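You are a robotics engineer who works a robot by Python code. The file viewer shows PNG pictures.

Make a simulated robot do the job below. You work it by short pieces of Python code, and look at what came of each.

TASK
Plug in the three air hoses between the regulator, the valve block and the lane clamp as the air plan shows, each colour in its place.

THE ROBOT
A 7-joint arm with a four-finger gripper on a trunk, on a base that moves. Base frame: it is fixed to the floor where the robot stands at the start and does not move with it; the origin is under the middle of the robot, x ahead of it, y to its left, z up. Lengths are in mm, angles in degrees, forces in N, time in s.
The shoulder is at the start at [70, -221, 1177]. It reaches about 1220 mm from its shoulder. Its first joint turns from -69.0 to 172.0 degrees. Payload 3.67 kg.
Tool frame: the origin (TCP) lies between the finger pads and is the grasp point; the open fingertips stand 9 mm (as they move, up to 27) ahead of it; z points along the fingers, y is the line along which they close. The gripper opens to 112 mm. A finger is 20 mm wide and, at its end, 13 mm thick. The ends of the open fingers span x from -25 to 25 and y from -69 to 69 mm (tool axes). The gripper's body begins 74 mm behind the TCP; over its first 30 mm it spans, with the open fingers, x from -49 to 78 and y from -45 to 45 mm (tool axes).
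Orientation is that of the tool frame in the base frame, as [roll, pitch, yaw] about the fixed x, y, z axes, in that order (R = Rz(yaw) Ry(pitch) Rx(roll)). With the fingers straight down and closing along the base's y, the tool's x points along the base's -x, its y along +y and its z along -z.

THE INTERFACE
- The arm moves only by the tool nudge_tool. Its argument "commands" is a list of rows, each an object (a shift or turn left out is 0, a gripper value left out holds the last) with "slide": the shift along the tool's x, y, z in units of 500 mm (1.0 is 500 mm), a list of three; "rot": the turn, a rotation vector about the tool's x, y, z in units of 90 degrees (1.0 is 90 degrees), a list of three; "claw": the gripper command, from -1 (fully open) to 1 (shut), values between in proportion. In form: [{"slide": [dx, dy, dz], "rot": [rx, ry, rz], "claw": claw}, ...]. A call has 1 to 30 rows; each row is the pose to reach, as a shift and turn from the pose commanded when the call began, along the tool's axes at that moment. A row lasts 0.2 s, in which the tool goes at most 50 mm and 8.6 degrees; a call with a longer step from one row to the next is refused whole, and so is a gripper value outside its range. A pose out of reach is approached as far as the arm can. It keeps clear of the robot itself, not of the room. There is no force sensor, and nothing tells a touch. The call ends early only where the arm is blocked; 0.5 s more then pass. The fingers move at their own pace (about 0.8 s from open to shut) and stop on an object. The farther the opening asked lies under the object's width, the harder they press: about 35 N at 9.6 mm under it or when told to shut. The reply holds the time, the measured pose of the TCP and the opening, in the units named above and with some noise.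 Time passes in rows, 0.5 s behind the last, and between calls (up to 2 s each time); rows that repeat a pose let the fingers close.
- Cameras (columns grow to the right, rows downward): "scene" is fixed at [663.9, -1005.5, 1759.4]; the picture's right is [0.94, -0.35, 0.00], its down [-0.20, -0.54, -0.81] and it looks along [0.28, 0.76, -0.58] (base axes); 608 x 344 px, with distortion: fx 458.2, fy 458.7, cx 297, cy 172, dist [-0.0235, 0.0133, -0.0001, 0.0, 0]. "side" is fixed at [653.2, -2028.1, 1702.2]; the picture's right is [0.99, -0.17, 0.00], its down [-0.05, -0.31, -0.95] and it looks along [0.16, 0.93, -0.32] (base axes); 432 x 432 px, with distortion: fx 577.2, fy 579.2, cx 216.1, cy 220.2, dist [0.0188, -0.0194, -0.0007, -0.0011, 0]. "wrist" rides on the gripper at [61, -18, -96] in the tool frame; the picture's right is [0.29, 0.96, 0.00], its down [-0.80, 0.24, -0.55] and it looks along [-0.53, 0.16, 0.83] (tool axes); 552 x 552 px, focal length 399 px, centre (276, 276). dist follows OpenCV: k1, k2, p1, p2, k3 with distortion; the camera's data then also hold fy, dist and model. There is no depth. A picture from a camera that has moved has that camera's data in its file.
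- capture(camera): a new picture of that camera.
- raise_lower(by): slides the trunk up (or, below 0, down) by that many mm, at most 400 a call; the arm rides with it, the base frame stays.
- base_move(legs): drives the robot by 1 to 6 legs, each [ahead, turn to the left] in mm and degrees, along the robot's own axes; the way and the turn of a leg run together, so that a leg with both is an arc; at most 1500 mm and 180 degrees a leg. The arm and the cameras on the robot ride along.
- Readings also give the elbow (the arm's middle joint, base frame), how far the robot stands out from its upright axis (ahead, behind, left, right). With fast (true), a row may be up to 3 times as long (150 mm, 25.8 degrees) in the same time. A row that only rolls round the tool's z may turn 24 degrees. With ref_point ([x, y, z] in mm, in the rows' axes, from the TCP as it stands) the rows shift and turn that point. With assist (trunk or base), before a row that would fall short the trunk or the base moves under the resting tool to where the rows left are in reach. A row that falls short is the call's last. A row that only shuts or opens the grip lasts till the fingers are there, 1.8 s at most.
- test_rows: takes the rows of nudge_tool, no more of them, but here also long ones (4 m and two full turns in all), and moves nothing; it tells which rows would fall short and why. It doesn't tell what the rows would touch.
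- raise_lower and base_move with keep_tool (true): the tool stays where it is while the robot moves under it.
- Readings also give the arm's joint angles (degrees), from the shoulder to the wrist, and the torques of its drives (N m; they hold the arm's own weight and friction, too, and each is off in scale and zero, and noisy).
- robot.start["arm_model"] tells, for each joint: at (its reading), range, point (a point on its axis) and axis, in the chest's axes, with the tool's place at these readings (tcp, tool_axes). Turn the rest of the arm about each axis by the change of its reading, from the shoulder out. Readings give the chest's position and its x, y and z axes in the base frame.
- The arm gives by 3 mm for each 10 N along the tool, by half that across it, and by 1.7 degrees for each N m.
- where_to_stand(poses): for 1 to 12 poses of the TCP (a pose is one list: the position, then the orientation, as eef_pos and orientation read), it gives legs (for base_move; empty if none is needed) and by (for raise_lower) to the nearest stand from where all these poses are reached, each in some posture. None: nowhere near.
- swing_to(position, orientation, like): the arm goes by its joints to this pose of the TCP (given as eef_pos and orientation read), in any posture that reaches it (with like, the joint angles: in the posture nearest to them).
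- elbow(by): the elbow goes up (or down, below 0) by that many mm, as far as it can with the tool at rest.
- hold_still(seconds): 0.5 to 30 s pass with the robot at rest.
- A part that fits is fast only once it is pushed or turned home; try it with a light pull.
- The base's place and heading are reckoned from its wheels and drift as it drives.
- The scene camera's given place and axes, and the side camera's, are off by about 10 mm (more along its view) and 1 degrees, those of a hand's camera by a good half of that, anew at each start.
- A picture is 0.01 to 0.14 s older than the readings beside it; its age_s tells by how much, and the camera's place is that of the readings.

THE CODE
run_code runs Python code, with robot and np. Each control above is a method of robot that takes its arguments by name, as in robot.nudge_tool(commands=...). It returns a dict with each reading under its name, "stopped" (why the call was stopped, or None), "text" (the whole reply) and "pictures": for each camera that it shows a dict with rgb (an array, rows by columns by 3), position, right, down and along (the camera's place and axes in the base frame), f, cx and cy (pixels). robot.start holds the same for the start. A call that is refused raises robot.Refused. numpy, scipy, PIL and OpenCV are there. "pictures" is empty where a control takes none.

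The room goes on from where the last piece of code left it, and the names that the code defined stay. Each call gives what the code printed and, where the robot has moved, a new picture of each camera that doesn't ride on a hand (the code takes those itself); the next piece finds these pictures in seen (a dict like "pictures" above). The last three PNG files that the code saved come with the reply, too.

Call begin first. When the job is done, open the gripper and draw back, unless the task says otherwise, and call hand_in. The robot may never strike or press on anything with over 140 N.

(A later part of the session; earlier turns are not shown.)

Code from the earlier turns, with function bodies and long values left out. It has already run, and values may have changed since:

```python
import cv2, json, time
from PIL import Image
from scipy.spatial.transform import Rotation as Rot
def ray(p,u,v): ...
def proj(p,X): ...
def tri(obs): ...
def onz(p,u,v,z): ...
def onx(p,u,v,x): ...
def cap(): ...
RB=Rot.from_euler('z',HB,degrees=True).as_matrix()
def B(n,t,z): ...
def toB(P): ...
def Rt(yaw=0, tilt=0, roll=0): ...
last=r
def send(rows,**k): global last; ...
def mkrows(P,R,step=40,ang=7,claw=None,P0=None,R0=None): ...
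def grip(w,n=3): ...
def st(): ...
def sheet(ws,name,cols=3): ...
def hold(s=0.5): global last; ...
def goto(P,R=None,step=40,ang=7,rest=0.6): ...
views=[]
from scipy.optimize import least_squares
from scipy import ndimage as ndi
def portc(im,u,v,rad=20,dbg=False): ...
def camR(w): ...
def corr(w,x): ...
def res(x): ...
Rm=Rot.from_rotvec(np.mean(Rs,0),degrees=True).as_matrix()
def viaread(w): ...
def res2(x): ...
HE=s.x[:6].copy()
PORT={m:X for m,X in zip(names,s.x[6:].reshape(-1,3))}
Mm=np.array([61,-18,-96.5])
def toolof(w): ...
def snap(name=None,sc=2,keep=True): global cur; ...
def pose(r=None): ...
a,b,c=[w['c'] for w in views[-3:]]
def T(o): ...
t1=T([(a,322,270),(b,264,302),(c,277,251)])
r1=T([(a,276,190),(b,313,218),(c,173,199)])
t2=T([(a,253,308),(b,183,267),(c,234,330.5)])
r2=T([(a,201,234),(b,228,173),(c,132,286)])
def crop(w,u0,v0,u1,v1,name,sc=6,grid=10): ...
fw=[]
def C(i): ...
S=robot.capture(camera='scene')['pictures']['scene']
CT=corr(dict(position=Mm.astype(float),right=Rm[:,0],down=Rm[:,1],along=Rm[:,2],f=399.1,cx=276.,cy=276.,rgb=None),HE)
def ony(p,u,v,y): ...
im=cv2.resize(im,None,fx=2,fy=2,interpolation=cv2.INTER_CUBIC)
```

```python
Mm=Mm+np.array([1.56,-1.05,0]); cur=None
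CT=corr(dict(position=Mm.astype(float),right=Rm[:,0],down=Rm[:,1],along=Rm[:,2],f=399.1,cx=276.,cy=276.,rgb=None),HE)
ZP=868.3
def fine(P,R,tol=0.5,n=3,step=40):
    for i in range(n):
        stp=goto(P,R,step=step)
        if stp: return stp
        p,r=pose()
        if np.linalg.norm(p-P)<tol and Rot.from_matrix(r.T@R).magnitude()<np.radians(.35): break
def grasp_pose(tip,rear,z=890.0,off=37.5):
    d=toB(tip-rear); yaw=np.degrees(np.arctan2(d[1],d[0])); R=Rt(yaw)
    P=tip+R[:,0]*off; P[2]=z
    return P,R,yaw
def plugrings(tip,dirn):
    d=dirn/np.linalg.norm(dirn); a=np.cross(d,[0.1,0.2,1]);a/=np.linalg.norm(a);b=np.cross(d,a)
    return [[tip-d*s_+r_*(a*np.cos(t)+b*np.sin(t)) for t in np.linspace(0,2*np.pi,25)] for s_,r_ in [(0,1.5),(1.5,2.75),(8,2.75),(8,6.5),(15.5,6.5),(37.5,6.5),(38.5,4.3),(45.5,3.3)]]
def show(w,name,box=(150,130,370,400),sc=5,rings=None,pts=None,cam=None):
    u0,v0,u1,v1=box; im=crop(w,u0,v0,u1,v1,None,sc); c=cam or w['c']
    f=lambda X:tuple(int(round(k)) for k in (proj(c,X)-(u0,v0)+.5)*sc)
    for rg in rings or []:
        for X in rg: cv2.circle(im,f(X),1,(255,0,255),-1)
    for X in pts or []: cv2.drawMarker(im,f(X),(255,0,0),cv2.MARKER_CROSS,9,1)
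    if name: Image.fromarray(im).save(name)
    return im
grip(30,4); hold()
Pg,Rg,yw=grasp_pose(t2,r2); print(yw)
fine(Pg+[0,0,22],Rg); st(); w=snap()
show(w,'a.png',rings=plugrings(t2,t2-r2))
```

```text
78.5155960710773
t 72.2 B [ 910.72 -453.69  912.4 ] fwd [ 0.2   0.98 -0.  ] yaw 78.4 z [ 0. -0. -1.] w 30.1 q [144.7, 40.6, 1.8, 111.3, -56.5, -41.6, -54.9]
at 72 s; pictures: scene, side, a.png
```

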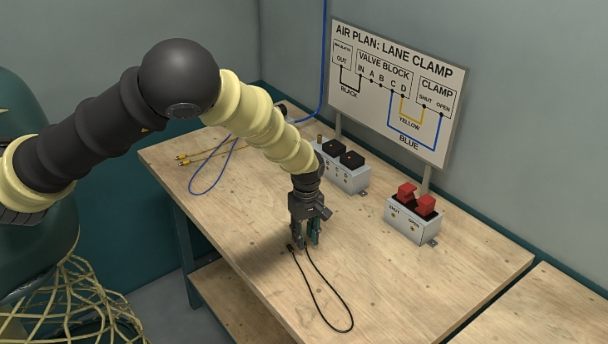

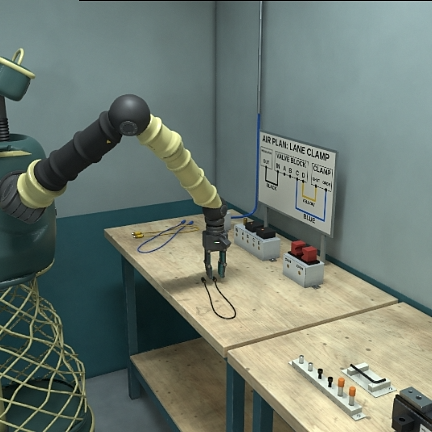

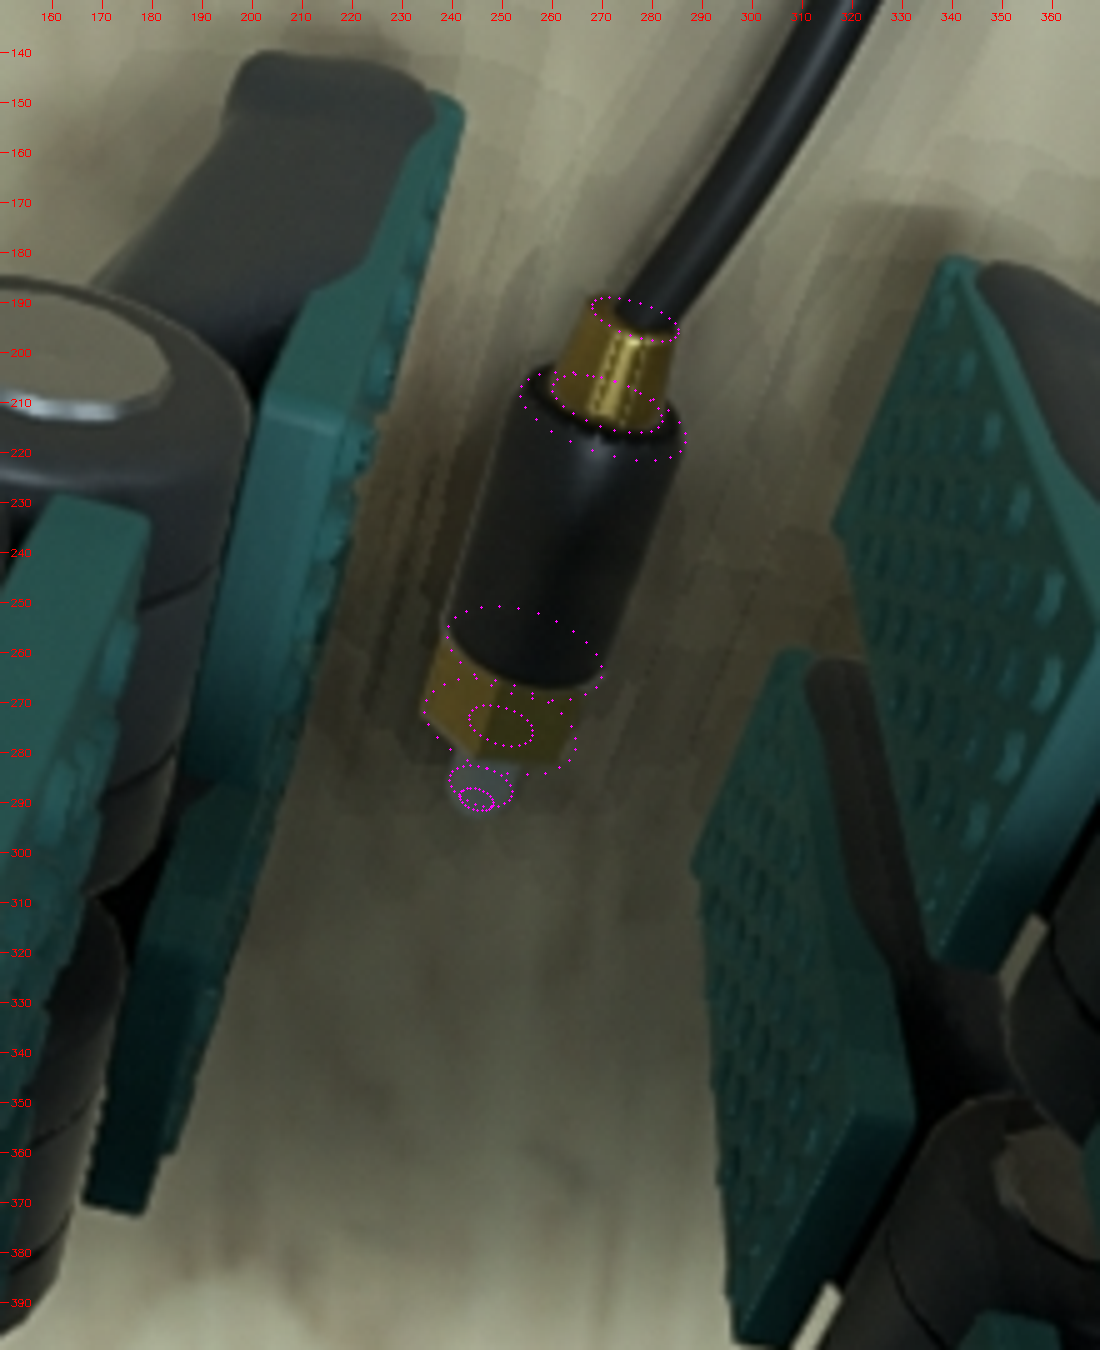

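```python
fine(Pg+[0,0,3],Rg,step=10); st(); print(last['joint torques'])
fine(Pg,Rg,step=5,n=2); st(); print(last['joint torques'])
w0=snap()
grip(17,2); grip(12,2); grip(0,4); hold(); st(); print(last['joint torques'])
w=snap()
Image.fromarray(np.hstack([show(x,None,(190,160,340,360),5,rings=plugrings(t2,t2-r2)) for x in (w0,w)])).save('a.png')
```

```text
t 75.9 B [ 910.54 -454.27  893.82] fwd [0.2  0.98 0.01] yaw 78.3 z [-0.    0.01 -1.  ] w 30.1 q [142.7, 41.7, 2.4, 110.7, -57.1, -40.8, -55.0]
[35.33, -21.09, 12.11, -7.92, 0.29, 0.44, 0.11]
t 78.7 B [ 911.12 -454.25  890.46] fwd [ 0.19  0.98 -0.  ] yaw 78.9 z [ 0. -0. -1.] w 30.1 q [142.3, 41.0, 2.3, 110.8, -57.6, -40.3, -54.7]
[35.61, -19.93, 11.92, -8.08, 0.25, 0.4, 0.04]
t 82.2 B [ 910.82 -454.11  890.89] fwd [ 0.19  0.98 -0.  ] yaw 78.9 z [-0. -0. -1.] w 14.1 q [142.4, 41.0, 2.4, 110.8, -57.5, -40.4, -54.8]
[35.49, -20.15, 11.97, -7.92, 0.24, 0.48, 0.06]
at 82 s; pictures: scene, side, a.png
```

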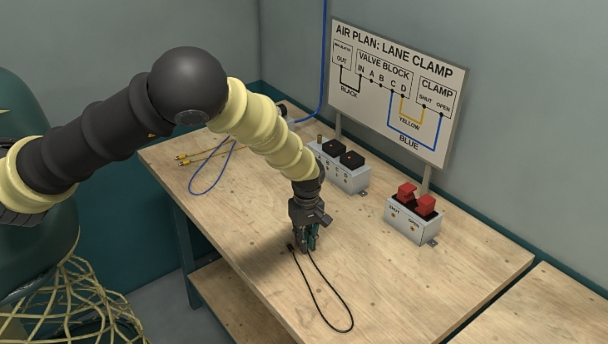

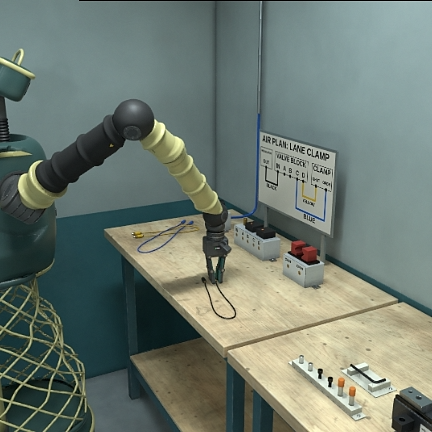

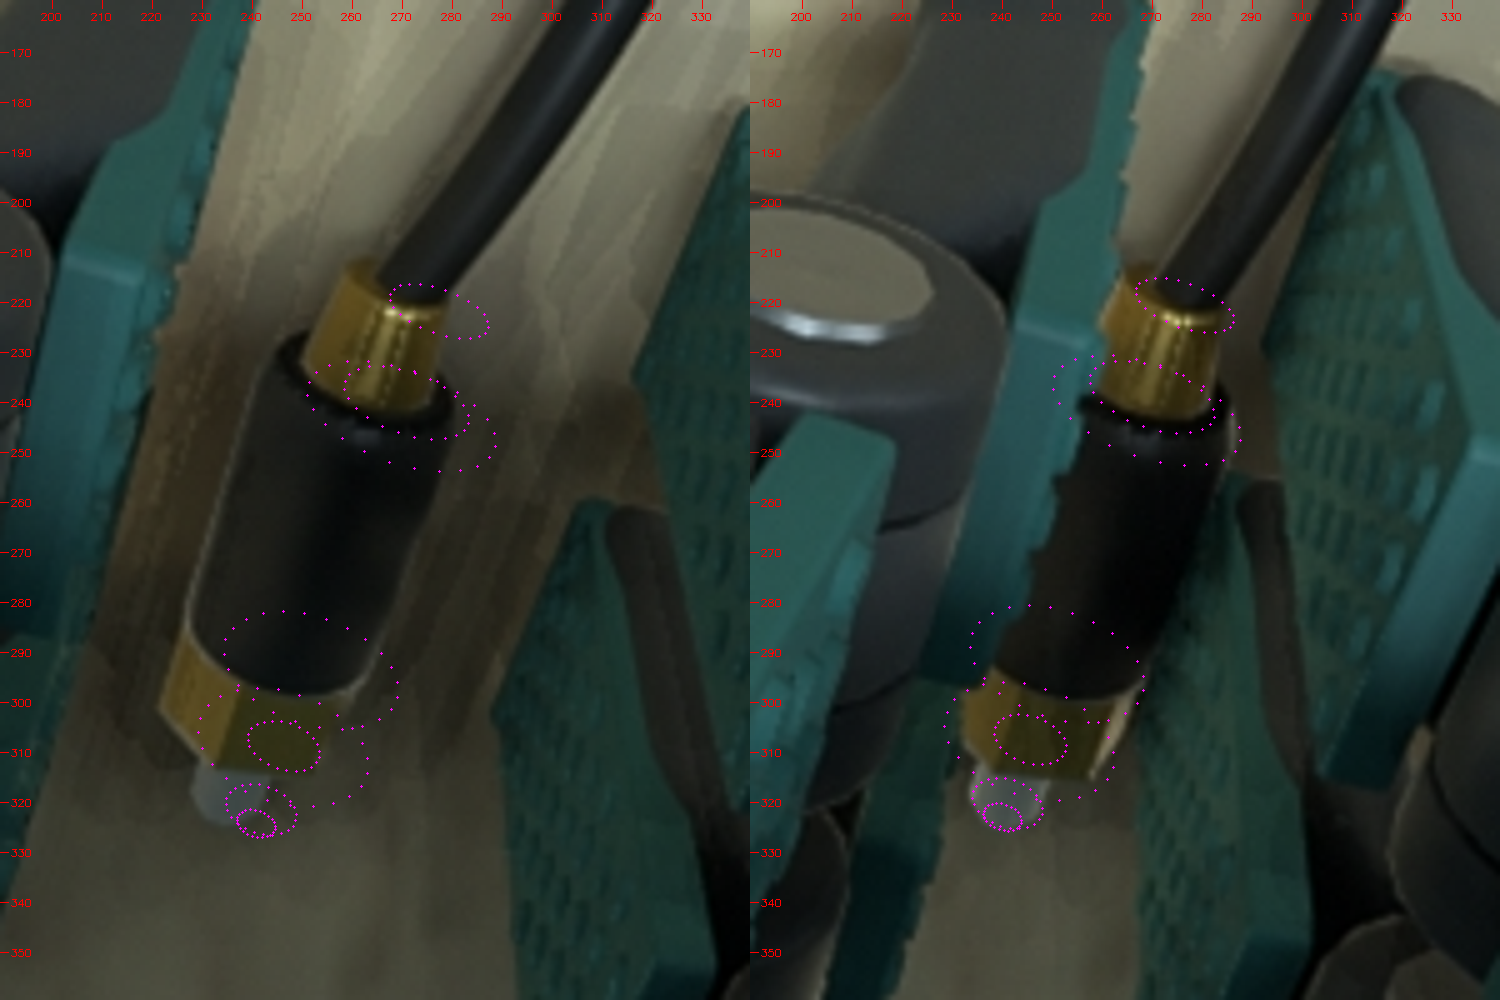

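```python
def ortho(c,n0,n1,t0,t1,z=861.8,ppm=4):
    nn,tt=np.meshgrid(np.arange(n0,n1,1/ppm),np.arange(t0,t1,1/ppm),indexing='ij')
    X=np.stack([nn,tt,np.full_like(nn,z)],-1)@RB.T-c['position']
    zc=X@c['along']; u=c['cx']+c['f']*(X@c['right'])/zc; v=c['cy']+c['f']*(X@c['down'])/zc
    u[zc<=0]=-9
    return cv2.remap(c['rgb'],u.astype(np.float32),v.astype(np.float32),cv2.INTER_CUBIC)[::-1,::-1]
vs=[views[14],views[-3],views[-2],views[-1]]
ims=[ortho(x['c'],840,980,-530,-380) for x in vs]
Image.fromarray(np.vstack([np.hstack(ims[:2]),np.hstack(ims[2:])])).save('a.png')
for x in vs: print(toB(x['P']),toB(x.get('Pr',x['P'])))
```

```text
[ 877.9  -418.79  919.54] [ 879.38 -419.33  920.  ]
[ 910.72 -453.69  912.4 ] [ 911.1  -455.27  910.7 ]
[ 911.12 -454.25  890.46] [ 911.7  -455.02  889.1 ]
[ 910.82 -454.11  890.89] [ 911.41 -454.94  889.5 ]
at 82 s; pictures: a.png
```

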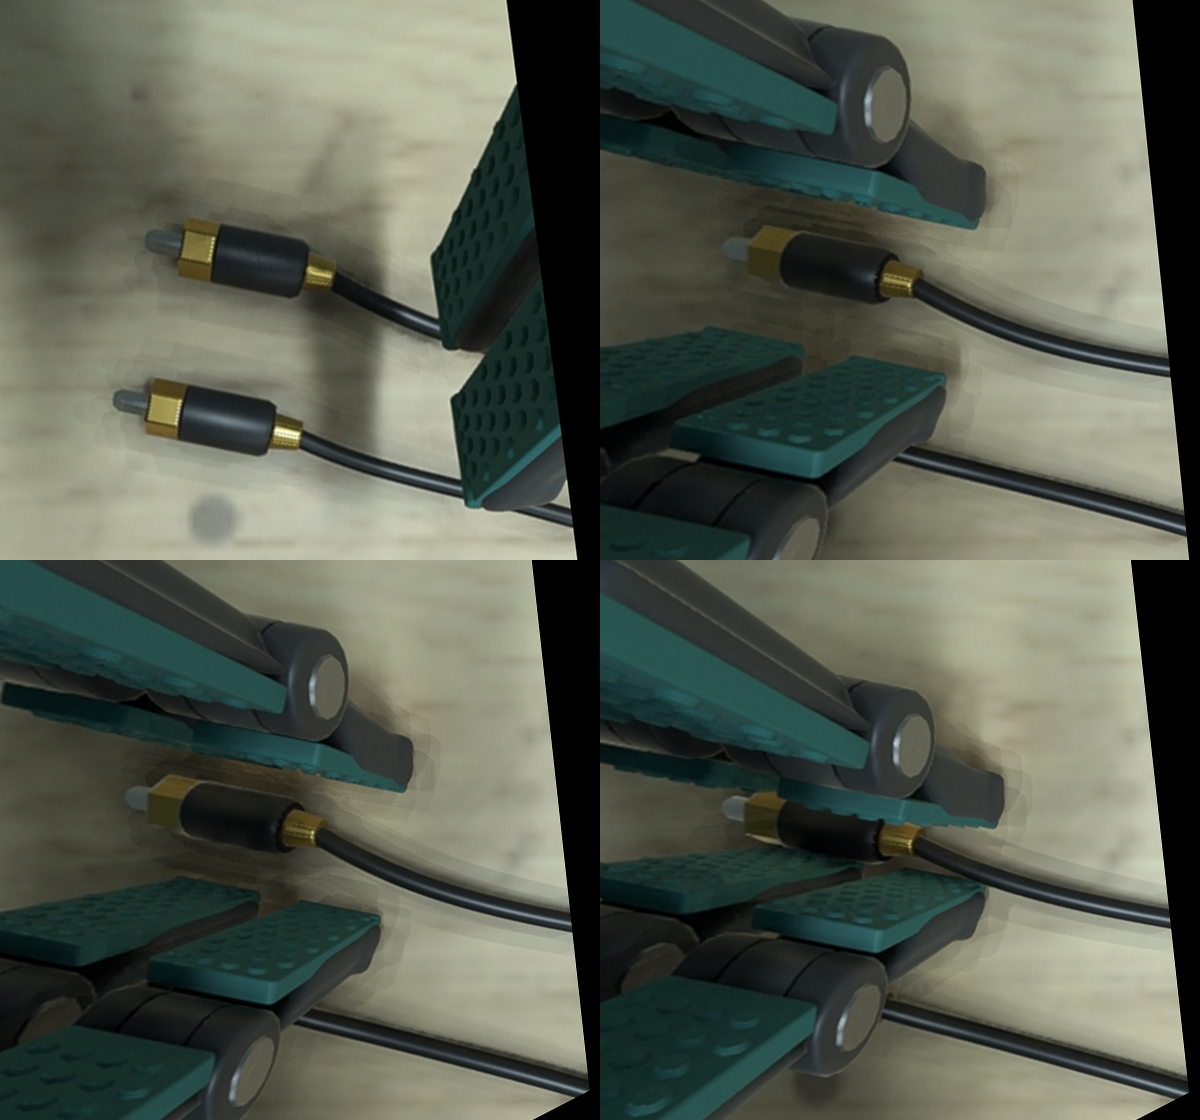

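```python
def hp(im):
    g=np.log(cv2.cvtColor(np.ascontiguousarray(im),cv2.COLOR_RGB2GRAY).astype(np.float32)+5); return cv2.GaussianBlur(g,(0,0),1.5)-cv2.GaussianBlur(g,(0,0),8)
def shift(a,b,box,m=20):
    x0,y0,x1,y1=box; A=hp(a)[y0:y1,x0:x1]; Bm=hp(b)[y0-m:y1+m,x0-m:x1+m]
    r_=cv2.matchTemplate(Bm,A,cv2.TM_CCOEFF_NORMED); _,mx,_,l=cv2.minMaxLoc(r_); return (np.array(l)-m)/4,round(mx,2)
for i,j in [(0,1),(1,2),(2,3),(0,2)]:
    print(i,j,shift(ims[i],ims[j],(390,25,470,110)),shift(ims[i],ims[j],(440,130,490,260)))
```

```text
0 1 (array([ 0.5, -1. ]), 0.95) (array([-0.75,  5.  ]), 0.07)
1 2 (array([1.25, 1.25]), 0.91) (array([1., 1.]), 0.85)
2 3 (array([0., 0.]), 0.96) (array([0., 0.]), 0.87)
0 2 (array([1.75, 0.  ]), 0.94) (array([-1.  , -0.25]), 0.21)
at 82 s; pictures: none, as the robot has not moved
```

```python
class K: pass
K.P,K.R=pose(); K.v=0.5; K.vr=0.03
def upd():
    w=snap(keep=False)
    g=K.v/(K.v+0.6); K.inn=toB(w['P']-K.P); K.P=K.P+g*(w['P']-K.P); K.v*=1-g
    g=K.vr/(K.vr+0.02); rv=Rot.from_matrix(K.R.T@w['R']).as_rotvec(); K.innr=np.degrees(rv); K.R=K.R@Rot.from_rotvec(g*rv).as_matrix(); K.vr*=1-g
    return w
def mv(P,R=None,step=30,ang=6,rest=0.6,update=True):
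    if R is None: R=K.R
    P=np.array(P,float)
    rows=mkrows(P,R,step,ang,P0=K.P,R0=K.R)
    if len(rows)>30:
        Rh=K.R@Rot.from_rotvec(Rot.from_matrix(K.R.T@R).as_rotvec()/2).as_matrix()
        return mv((P+K.P)/2,Rh,step,ang,0.5,update) or mv(P,R,step,ang,rest,update)
    dist=np.linalg.norm(P-K.P); an=np.degrees(Rot.from_matrix(K.R.T@R).magnitude())
    send(rows); stp=last['stopped']; K.text=last['text']
    K.P,K.R=P,R; K.v+=0.02+(0.005*dist)**2+(0.03*an)**2; K.vr+=0.001+(0.001*dist)**2+(0.004*an)**2
    hold(rest)
    if stp: K.v=100;K.vr=10
    if update or stp: upd()
    return stp
def ks():
    x=toB(-K.R[:,0]); print('K',toB(K.P),'yaw %.1f pitch %.1f'%(np.degrees(np.arctan2(x[1],x[0])),np.degrees(np.arcsin(x[2]))),'inn',K.inn,K.innr,'w',last['gripper_width'],'tq',last['joint torques'])
mv(K.P+[0,0,40],step=15); ks(); wa=snap()
FY=0.9
TIP=np.array([-36.5,0,22.3])
def tool_for(port,gap,R,tip=None):
    tip=TIP if tip is None else tip
    return port-gap*(Rt(FY)@[-1,0,0])-R@tip
mv(B(980,-280,940),Rt(45),step=20); ks()
mv(tool_for(PORT['IN'],40,Rt(FY)),Rt(FY),step=20); ks(); print(last['joint angles'])
w=snap('b.png')
rg=plugrings(TIP,np.array([-1.,0,0]))
Image.fromarray(np.hstack([show(x,None,(190,180,340,400),5,rings=rg,cam=CT) for x in (wa,w)])).save('a.png')
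```

```text
K [ 910.98 -453.3   930.43] yaw 78.9 pitch -0.1 inn [ 0.33  1.68 -0.95] [-0.02  0.05 -0.01] w 14.1 tq [34.66, -21.89, 12.23, -8.4, 0.24, 0.41, 0.04]
K [ 982.2  -280.84  940.44] yaw 45.0 pitch -0.1 inn [ 2.8  -1.06  0.56] [0.11 0.09 0.03] w 14.1 tq [42.38, -8.71, 9.47, -9.88, 0.21, 0.38, 0.02]
K [1081.98 -165.08  928.65] yaw 0.8 pitch 0.1 inn [ 1.38 -1.71 -1.34] [ 0.01 -0.11  0.14] w 14.1 tq [49.61, 0.38, 6.15, -12.28, 0.25, 0.41, -0.01]
[130.6, 5.4, 11.6, 91.6, -18.8, -41.3, 17.2]
at 92 s; pictures: scene, side, b.png, a.png
```

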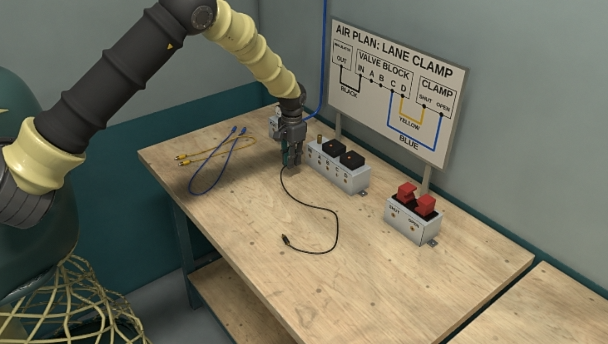

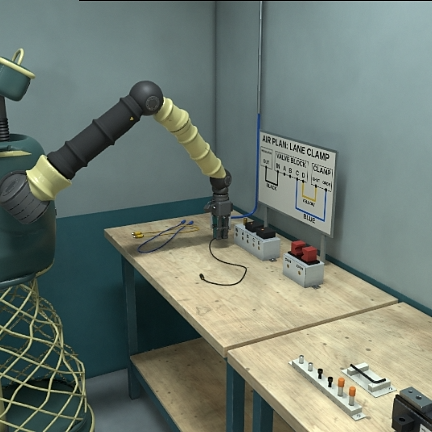

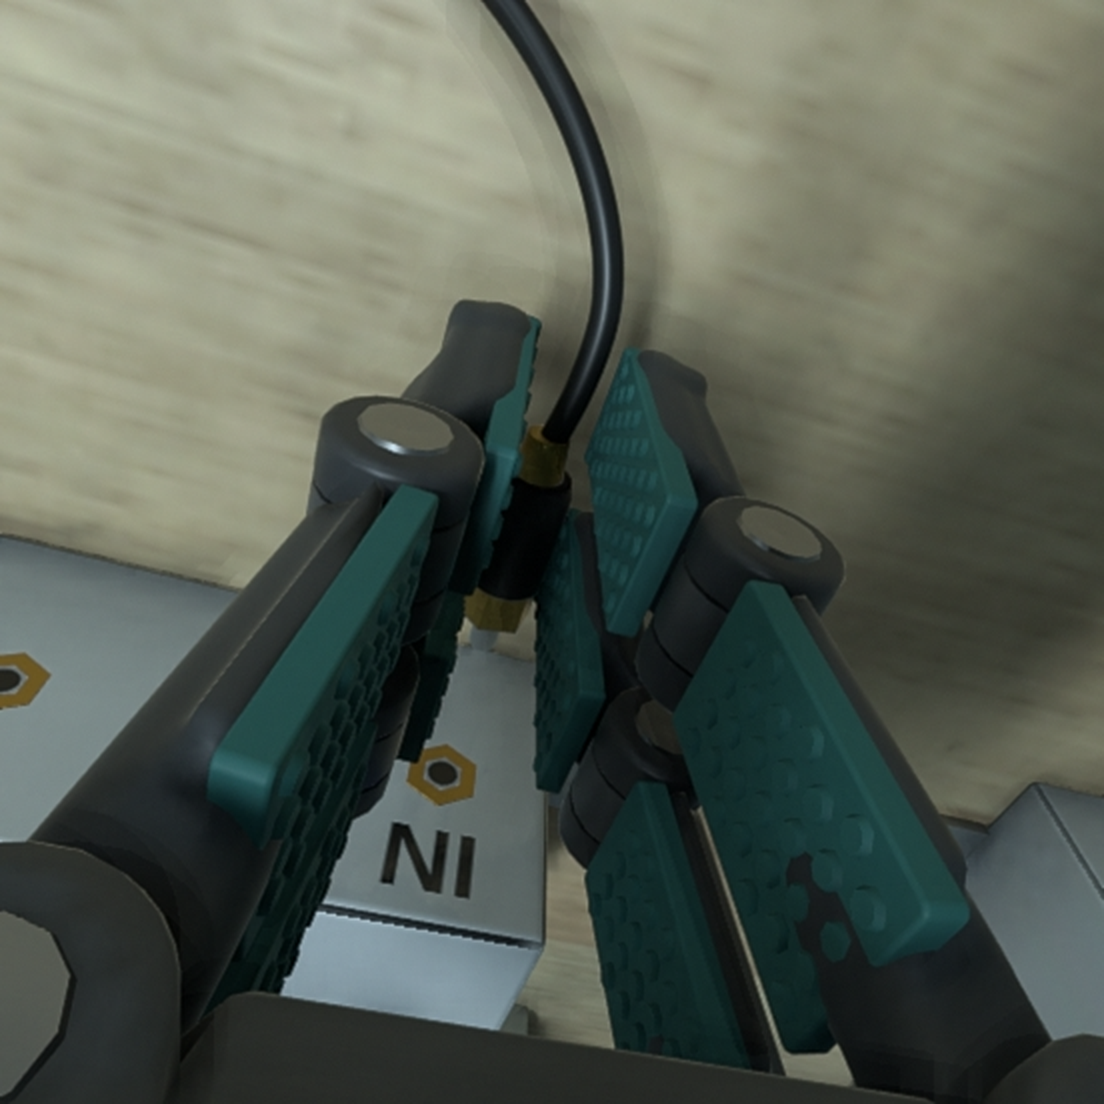

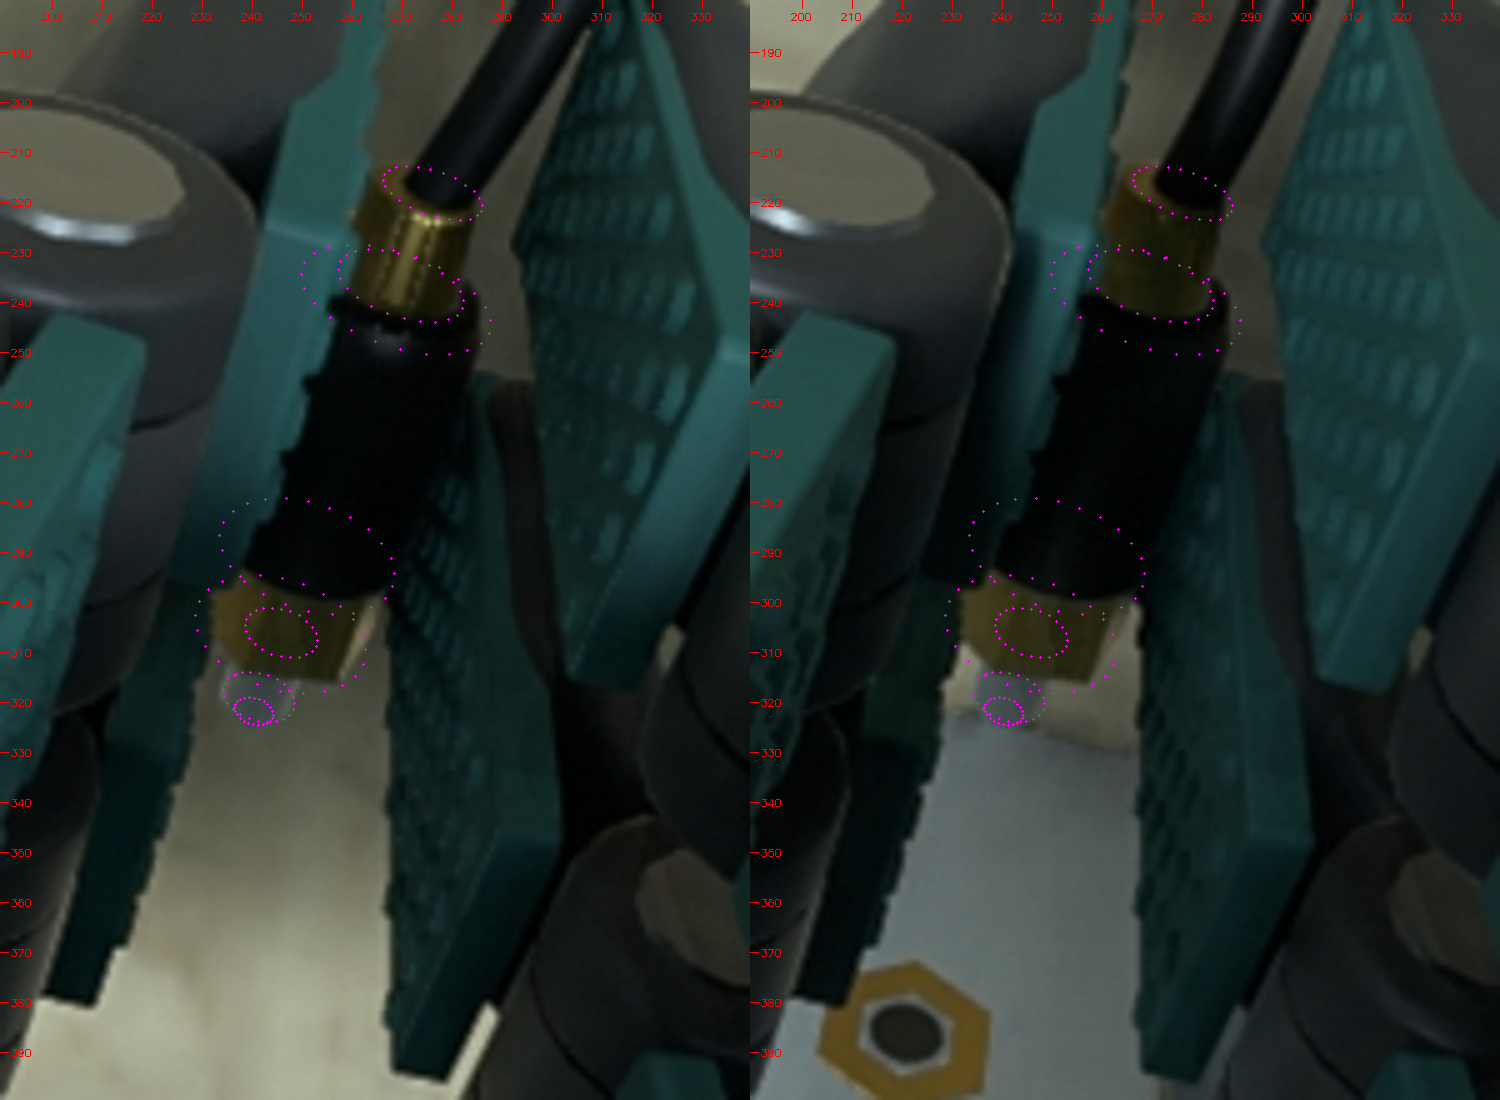

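```python
def holec(im,u,v,rad=13):
    u0,v0=int(round(u)),int(round(v)); a=u0-rad; b=v0-rad; S=4
    c=cv2.resize(im[b:v0+rad+1,a:u0+rad+1].astype(np.float32),None,fx=S,fy=S,interpolation=cv2.INTER_CUBIC)
    g=c[...,1]; lo=np.percentile(g,5); hi=np.percentile(g,85)
    m=(g<(lo+hi)/2)&((c[...,0]-c[...,2])<0.45*c[...,0]+3)
    m=ndi.binary_opening(m,iterations=3); lab,n=ndi.label(m)
    cs=ndi.center_of_mass(m,lab,range(1,n+1)); sz=ndi.sum(m,lab,range(1,n+1))
    k=int(np.argmin([np.hypot(y-c.shape[0]/2,x-c.shape[1]/2)+(1e3 if z<800 else 0) for (y,x),z in zip(cs,sz)]))
    y,x=cs[k]; return np.array([a+(x+.5)/S-.5,b+(y+.5)/S-.5]),sz[k]/S/S
def track(port):
    w=snap(); pt=K.R.T@(port-K.P); q=proj(CT,pt); h,ar=holec(w['rgb'],*q)
    o,d=ray(CT,*h); X=o+d*(pt[2]-o[2])/d[2]
    print('K port in tool',pt,'raw',w['R'].T@(port-w['P']),'seen at same z',X,'px',h,'area %.0f'%ar)
    return h
log=[]
cmd=K.P.copy(); Rc_=K.R.copy()
h=track(PORT['IN']); log.append((np.zeros(3),h))
acc=np.zeros(3)
for d in [(-10,0,0),(-10,0,0),(0,2,0),(0,0,-3),(0,-2,3),(-6,0,0)]:
    d=np.array(d,float); mv(K.P+K.R@d,step=10); acc=acc+d; print(K.inn,end=' '); h=track(PORT['IN']); log.append((acc.copy(),h))
f=lambda X:np.concatenate([proj(CT,X-a_)-h for a_,h in log])
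so=least_squares(f,[-76,0,22]); print(so.x,so.x-acc,so.fun)
```

```text
K port in tool [-75.35   1.57  21.3 ] raw [-75.1    1.91  21.1 ] seen at same z [-73.31   1.01  21.3 ] px [220.78 386.16] area 133
[ 0.3   0.82 -0.5 ] K port in tool [-65.21   1.25  21.05] raw [-65.05   0.88  20.75] seen at same z [-63.35   1.24  21.05] px [226.65 371.41] area 133
[-1.46  0.71 -0.44] K port in tool [-55.7    0.98  20.88] raw [-56.69   0.45  20.54] seen at same z [-53.53   0.81  20.88] px [231.24 355.35] area 136
[ 0.96 -0.67  1.4 ] K port in tool [-55.44  -0.82  21.27] raw [-54.74  -0.3   22.32] seen at same z [-54.11  -3.24  21.27] px [221.17 353.41] area 283
[-0.28  0.57 -0.58] K port in tool [-55.51  -0.95  24.13] raw [-55.72  -1.39  23.7 ] seen at same z [-54.77  -3.41  24.13] px [221.24 349.32] area 289
[-0.47 -0.26  0.93] K port in tool [-55.6    1.13  21.33] raw [-55.97   1.44  22.08] seen at same z [-54.57   2.25  21.33] px [234.24 357.06] area 133
[-0.19 -0.49 -0.41] K port in tool [-49.65   1.23  21.24] raw [-49.82   1.61  20.88] seen at same z [-48.78   2.08  21.24] px [237.33 347.2 ] area 138
[-77.13   1.09  24.07] [-51.13   1.09  24.07] [-1.01  0.6  -1.63  0.35 -0.64  0.44  4.7   1.31  5.43  0.18 -3.64 -1.27 -3.2  -1.52]
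at 99 s; pictures: scene, side
```

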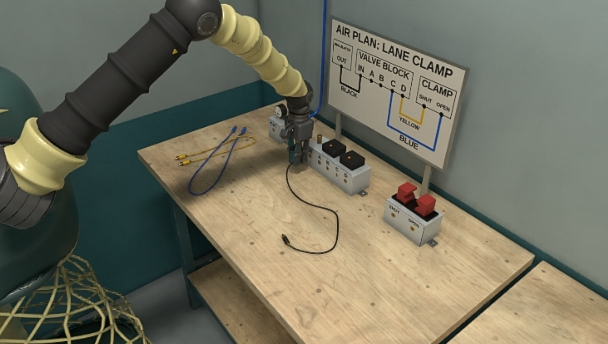

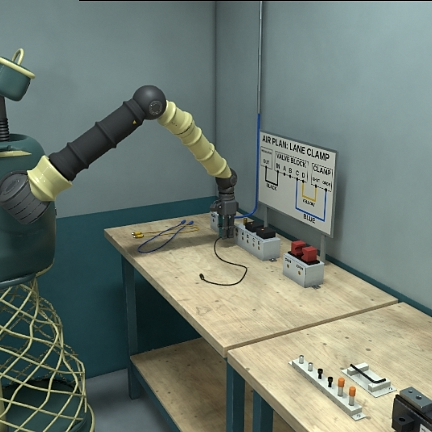

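```python
w=snap('b.png')
show(w,'a.png',(190,280,300,420),8,rings=rg,cam=CT,pts=[K.R.T@(PORT['IN']-K.P)])
```

```text
at 99 s; pictures: b.png, a.png
```

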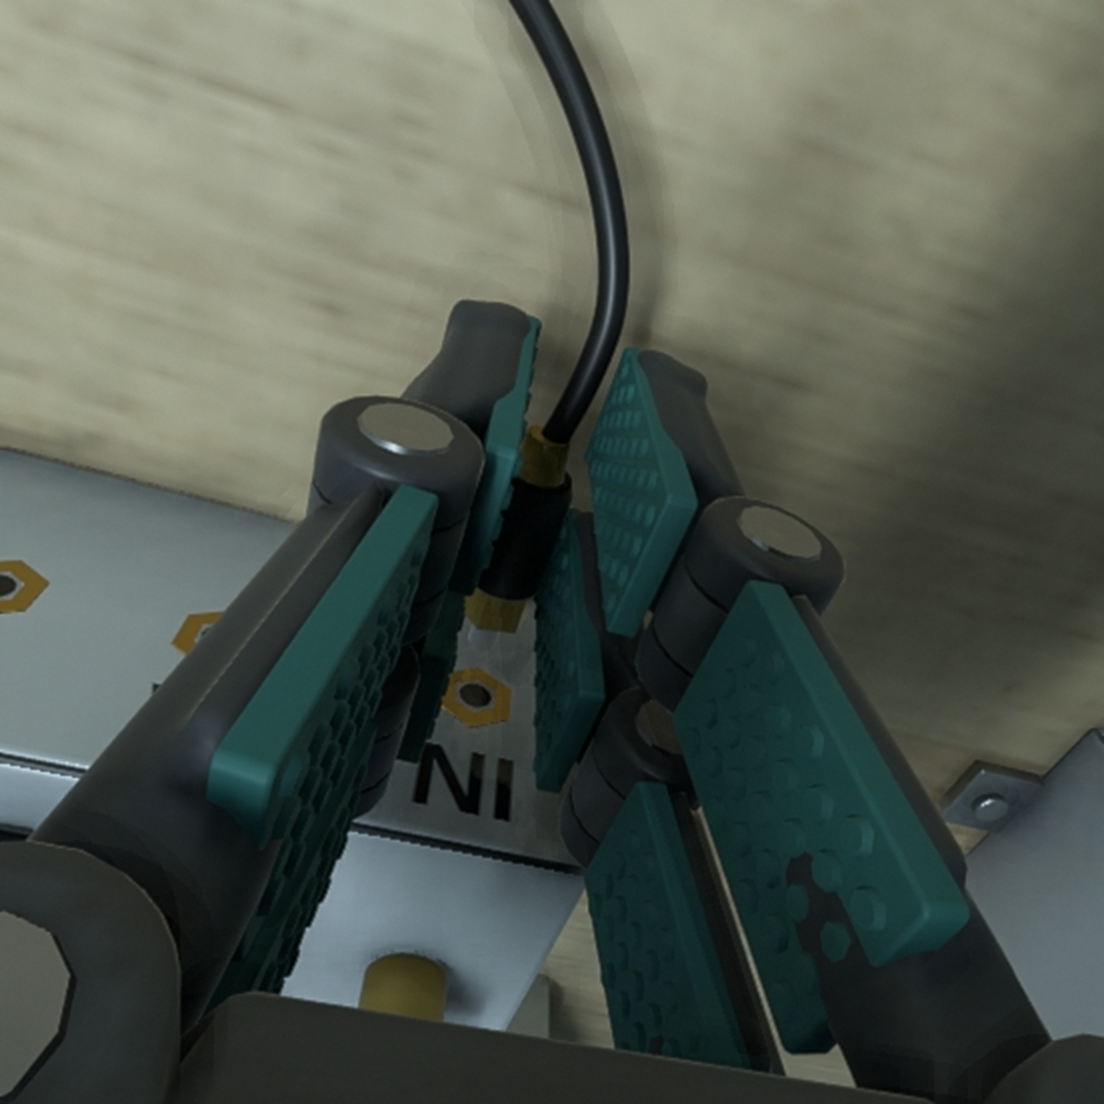

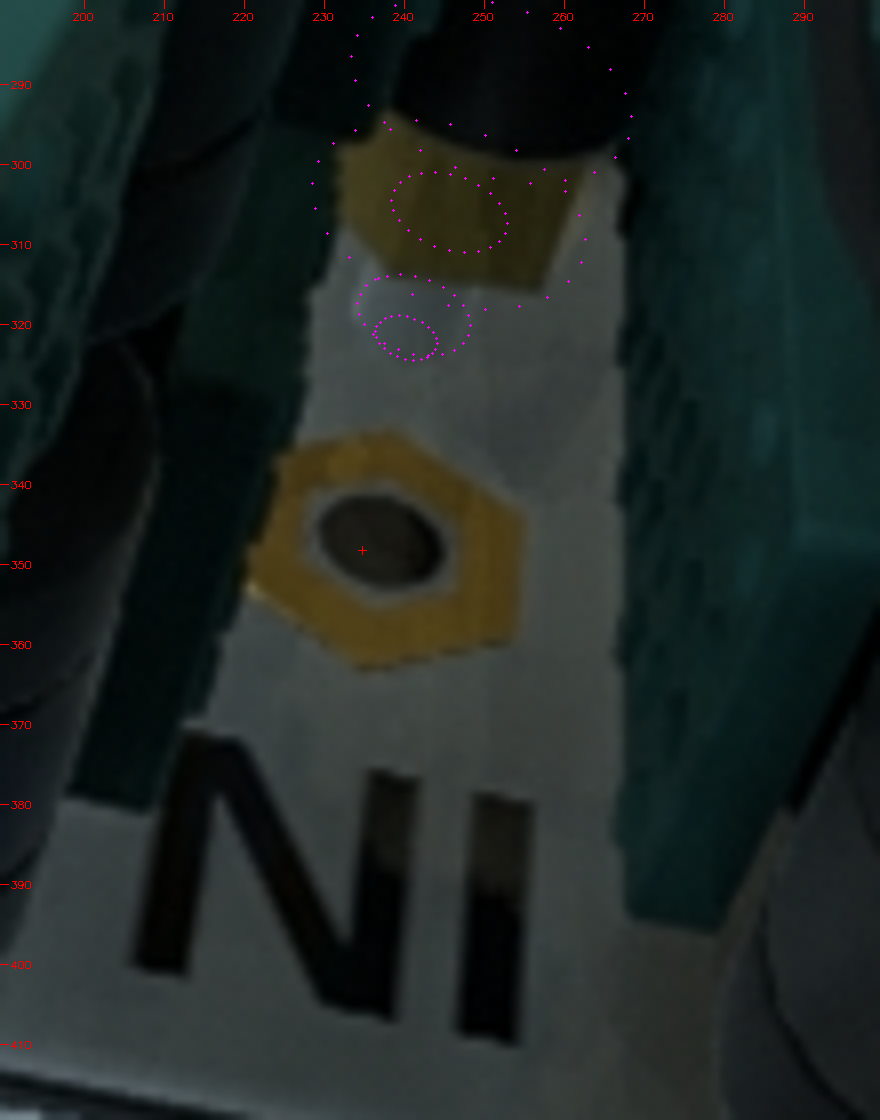

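```python
def rel(d,step=5,**k): return mv(K.P+K.R@np.array(d,float),step=step,**k)
rel((-3,2.0,-0.5)); track(PORT['IN'])
rel((-3,0,0)); track(PORT['IN']); ks()
w=snap()
show(w,'a.png',(190,280,300,400),8,rings=rg,cam=CT,pts=[TIP+[-k,0,0] for k in (0,3,6,9)])
```

```text
K port in tool [-46.55  -0.58  21.72] raw [-46.1    0.29  21.61] seen at same z [-45.55  -2.72  21.72] px [227.55 337.88] area 275
K port in tool [-43.73  -0.61  21.49] raw [-44.56  -0.77  20.44] seen at same z [-43.11  -2.92  21.49] px [228.44 333.72] area 254
K [1113.58 -162.43  928.91] yaw 0.7 pitch 0.0 inn [-0.99  0.16 -1.23] [ 0.03  0.05 -0.05] w 14.1 tq [51.49, 1.14, 6.3, -12.93, 0.22, 0.48, 0.08]
at 102 s; pictures: scene, side, a.png
```

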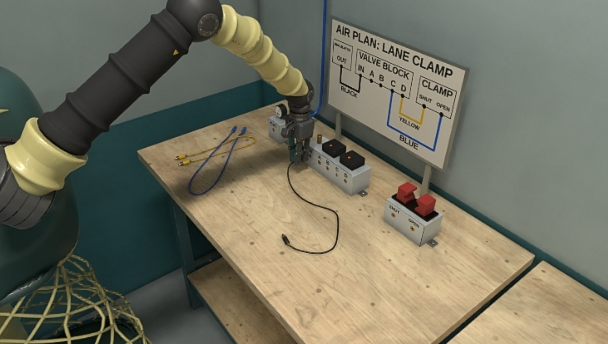

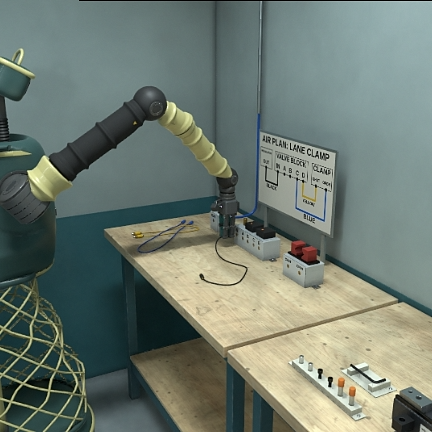

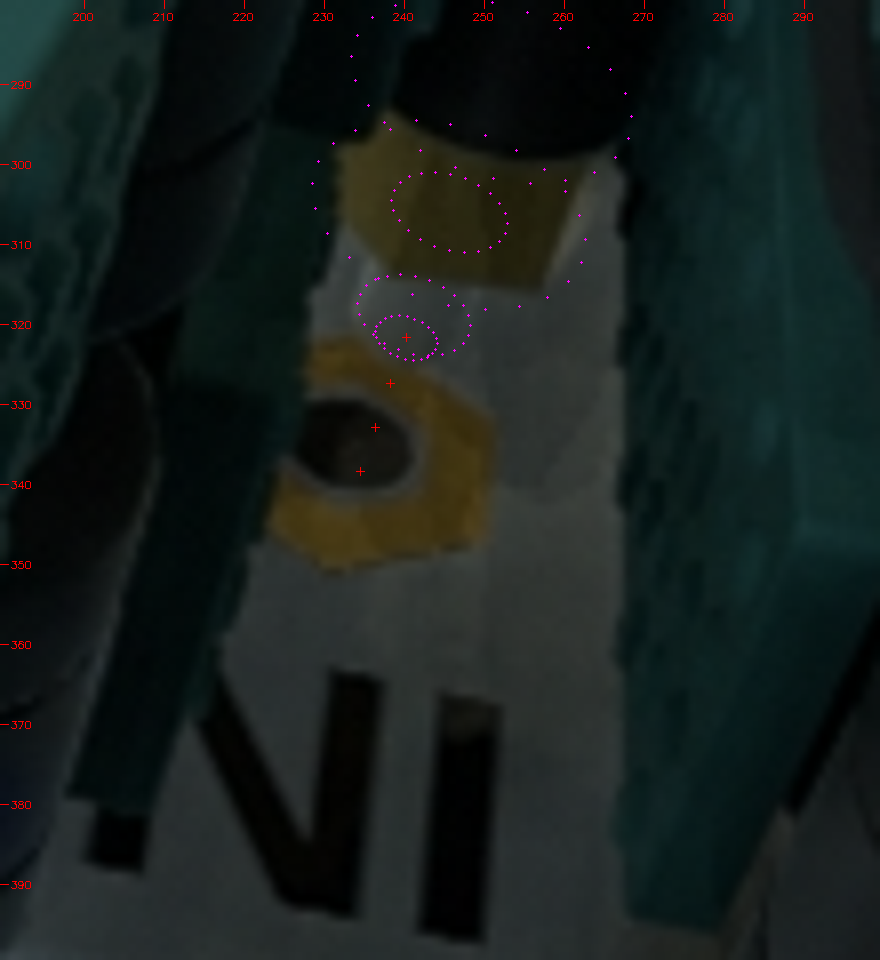

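```python
def findhole(w,pt,span=4.0,RH=3.2):
    g=np.log(cv2.GaussianBlur(w['rgb'][...,1].astype(np.float32),(0,0),.5)+6)
    an=np.linspace(0,2*np.pi,48,endpoint=False); U=np.stack([0*an,np.cos(an),np.sin(an)],1)
    def pj(X):
        d=X-CT['position']; zc=d@CT['along']; return CT['cx']+CT['f']*(d@CT['right'])/zc,CT['cy']+CT['f']*(d@CT['down'])/zc
    def score(X):
        ui,vi=pj(X+U*(RH-.45)); uo,vo=pj(X+U*(RH+.45))
        ok=(uo>np.interp(vo,[300,325,345,370,381,382],[233,229.5,224,216,210,150]))
        d=ndi.map_coordinates(g,[vo,uo],order=1)-ndi.map_coordinates(g,[vi,ui],order=1)
        return np.sum(np.clip(d,-.6,.6)*ok)/max(ok.sum(),30)
    best=max(((score(pt+[dx,dy,0]),dx,dy) for dx in np.arange(-span,span+.01,.4) for dy in np.arange(-span,span+.01,.4)))
    _,ax,ay=best
    best=max(((score(pt+[dx,dy,0]),dx,dy) for dx in ax+np.arange(-.4,.41,.1) for dy in ay+np.arange(-.4,.41,.1)))
    return pt+[best[1],best[2],0],best[0]
def track(port):
    w=snap(); pt=K.R.T@(port-K.P); X,sc=findhole(w,pt)
    print('K rel tip',pt-TIP,'raw',w['R'].T@(port-w['P'])-TIP,'seen',X-TIP,'score %.2f'%sc,'tq',last['joint torques'])
    return X-TIP
def strip(ws,name,box=(205,200,305,380),sc=4):
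    ims=[]
    for x in ws:
        x2=dict(x); u0,v0,u1,v1=box; m=np.percentile(x['rgb'][v0:v1,u0:u1],99); x2['rgb']=np.clip(255*(x['rgb']/m)**.8,0,255).astype(np.uint8)
        ims.append(show(x2,None,box,sc,rings=plugrings(TIP,DIR),cam=CT))
    Image.fromarray(np.hstack(ims)).save(name)
DIR=np.array([-1.,0,0])
e=track(PORT['IN'])
rel((-2,-0.5,0)); e=track(PORT['IN'])
ws=[views[-1]]
for i in range(3):
    rel((-2.5,0,0)); ks(); ws.append(snap())
strip(ws,'a.png')
```

```text
K rel tip [-7.23 -0.61 -0.81] raw [-8.06 -0.77 -1.86] seen [-6.63 -1.21 -0.81] score 0.58 tq [51.49, 1.14, 6.3, -12.93, 0.22, 0.48, 0.08]
K rel tip [-5.   -0.22 -0.76] raw [-3.92 -0.71 -0.5 ] seen [-3.8  -0.72 -0.76] score 0.57 tq [51.36, 0.85, 6.06, -13.21, 0.25, 0.46, 0.09]
K [1118.32 -162.68  928.98] yaw 0.7 pitch 0.0 inn [0.03 0.5  0.06] [ 0.03  0.03 -0.01] w 14.1 tq [51.54, 0.83, 6.18, -13.09, 0.23, 0.43, 0.06]
K [1120.71 -162.6   929.07] yaw 0.7 pitch 0.0 inn [-0.64  0.26  0.51] [-0.05 -0.02 -0.06] w 14.1 tq [51.87, 0.32, 5.75, -13.03, 0.26, 0.39, 0.12]
K [1122.97 -162.43  929.  ] yaw 0.7 pitch -0.0 inn [-1.39  0.78 -0.38] [0.06 0.24 0.05] w 14.1 tq [53.07, 0.4, 6.12, -14.8, 0.17, 1.09, 0.08]
at 106 s; pictures: scene, side, a.png
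```

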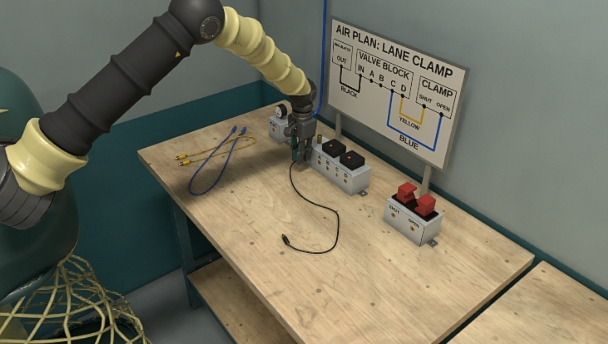

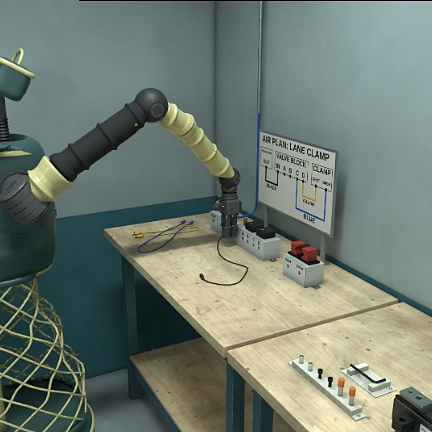

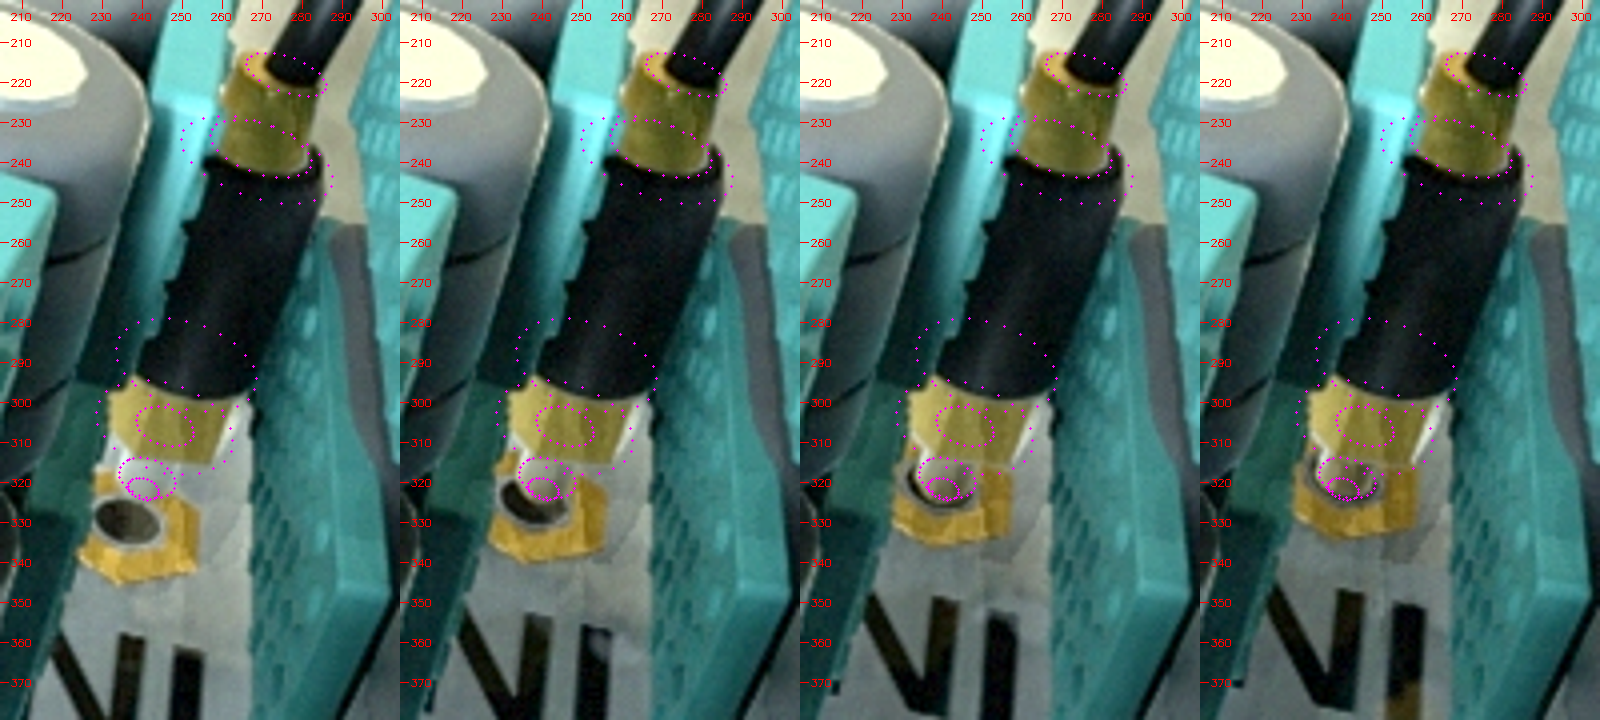

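```python
def push(d):
    rel(d,update=False); w=snap(); print('cmd',toB(K.P),'meas',toB(w['P']),'w',last['gripper_width'],'tq',last['joint torques']); return w
ws=[push((0,-0.2,-0.7))]
for i in range(3): ws.append(push((-1.5,0,0)))
strip(ws,'a.png')
```

```text
cmd [1122.97 -162.63  929.7 ] meas [1122.74 -162.37  928.8 ] w 14.1 tq [54.55, 1.55, 5.69, -15.73, -0.13, 0.99, 0.04]
cmd [1124.47 -162.61  929.7 ] meas [1123.24 -162.28  928.81] w 14.1 tq [55.16, 0.23, 6.13, -16.5, -0.06, 1.5, 0.11]
cmd [1125.97 -162.59  929.7 ] meas [1123.96 -162.38  928.44] w 14.1 tq [55.99, 0.5, 6.7, -17.03, -0.01, 1.92, 0.08]
cmd [1127.47 -162.58  929.7 ] meas [1125.77 -162.31  927.55] w 14.1 tq [56.56, 1.57, 6.19, -19.02, -0.31, 2.58, 0.09]
at 110 s; pictures: scene, side, a.png
```

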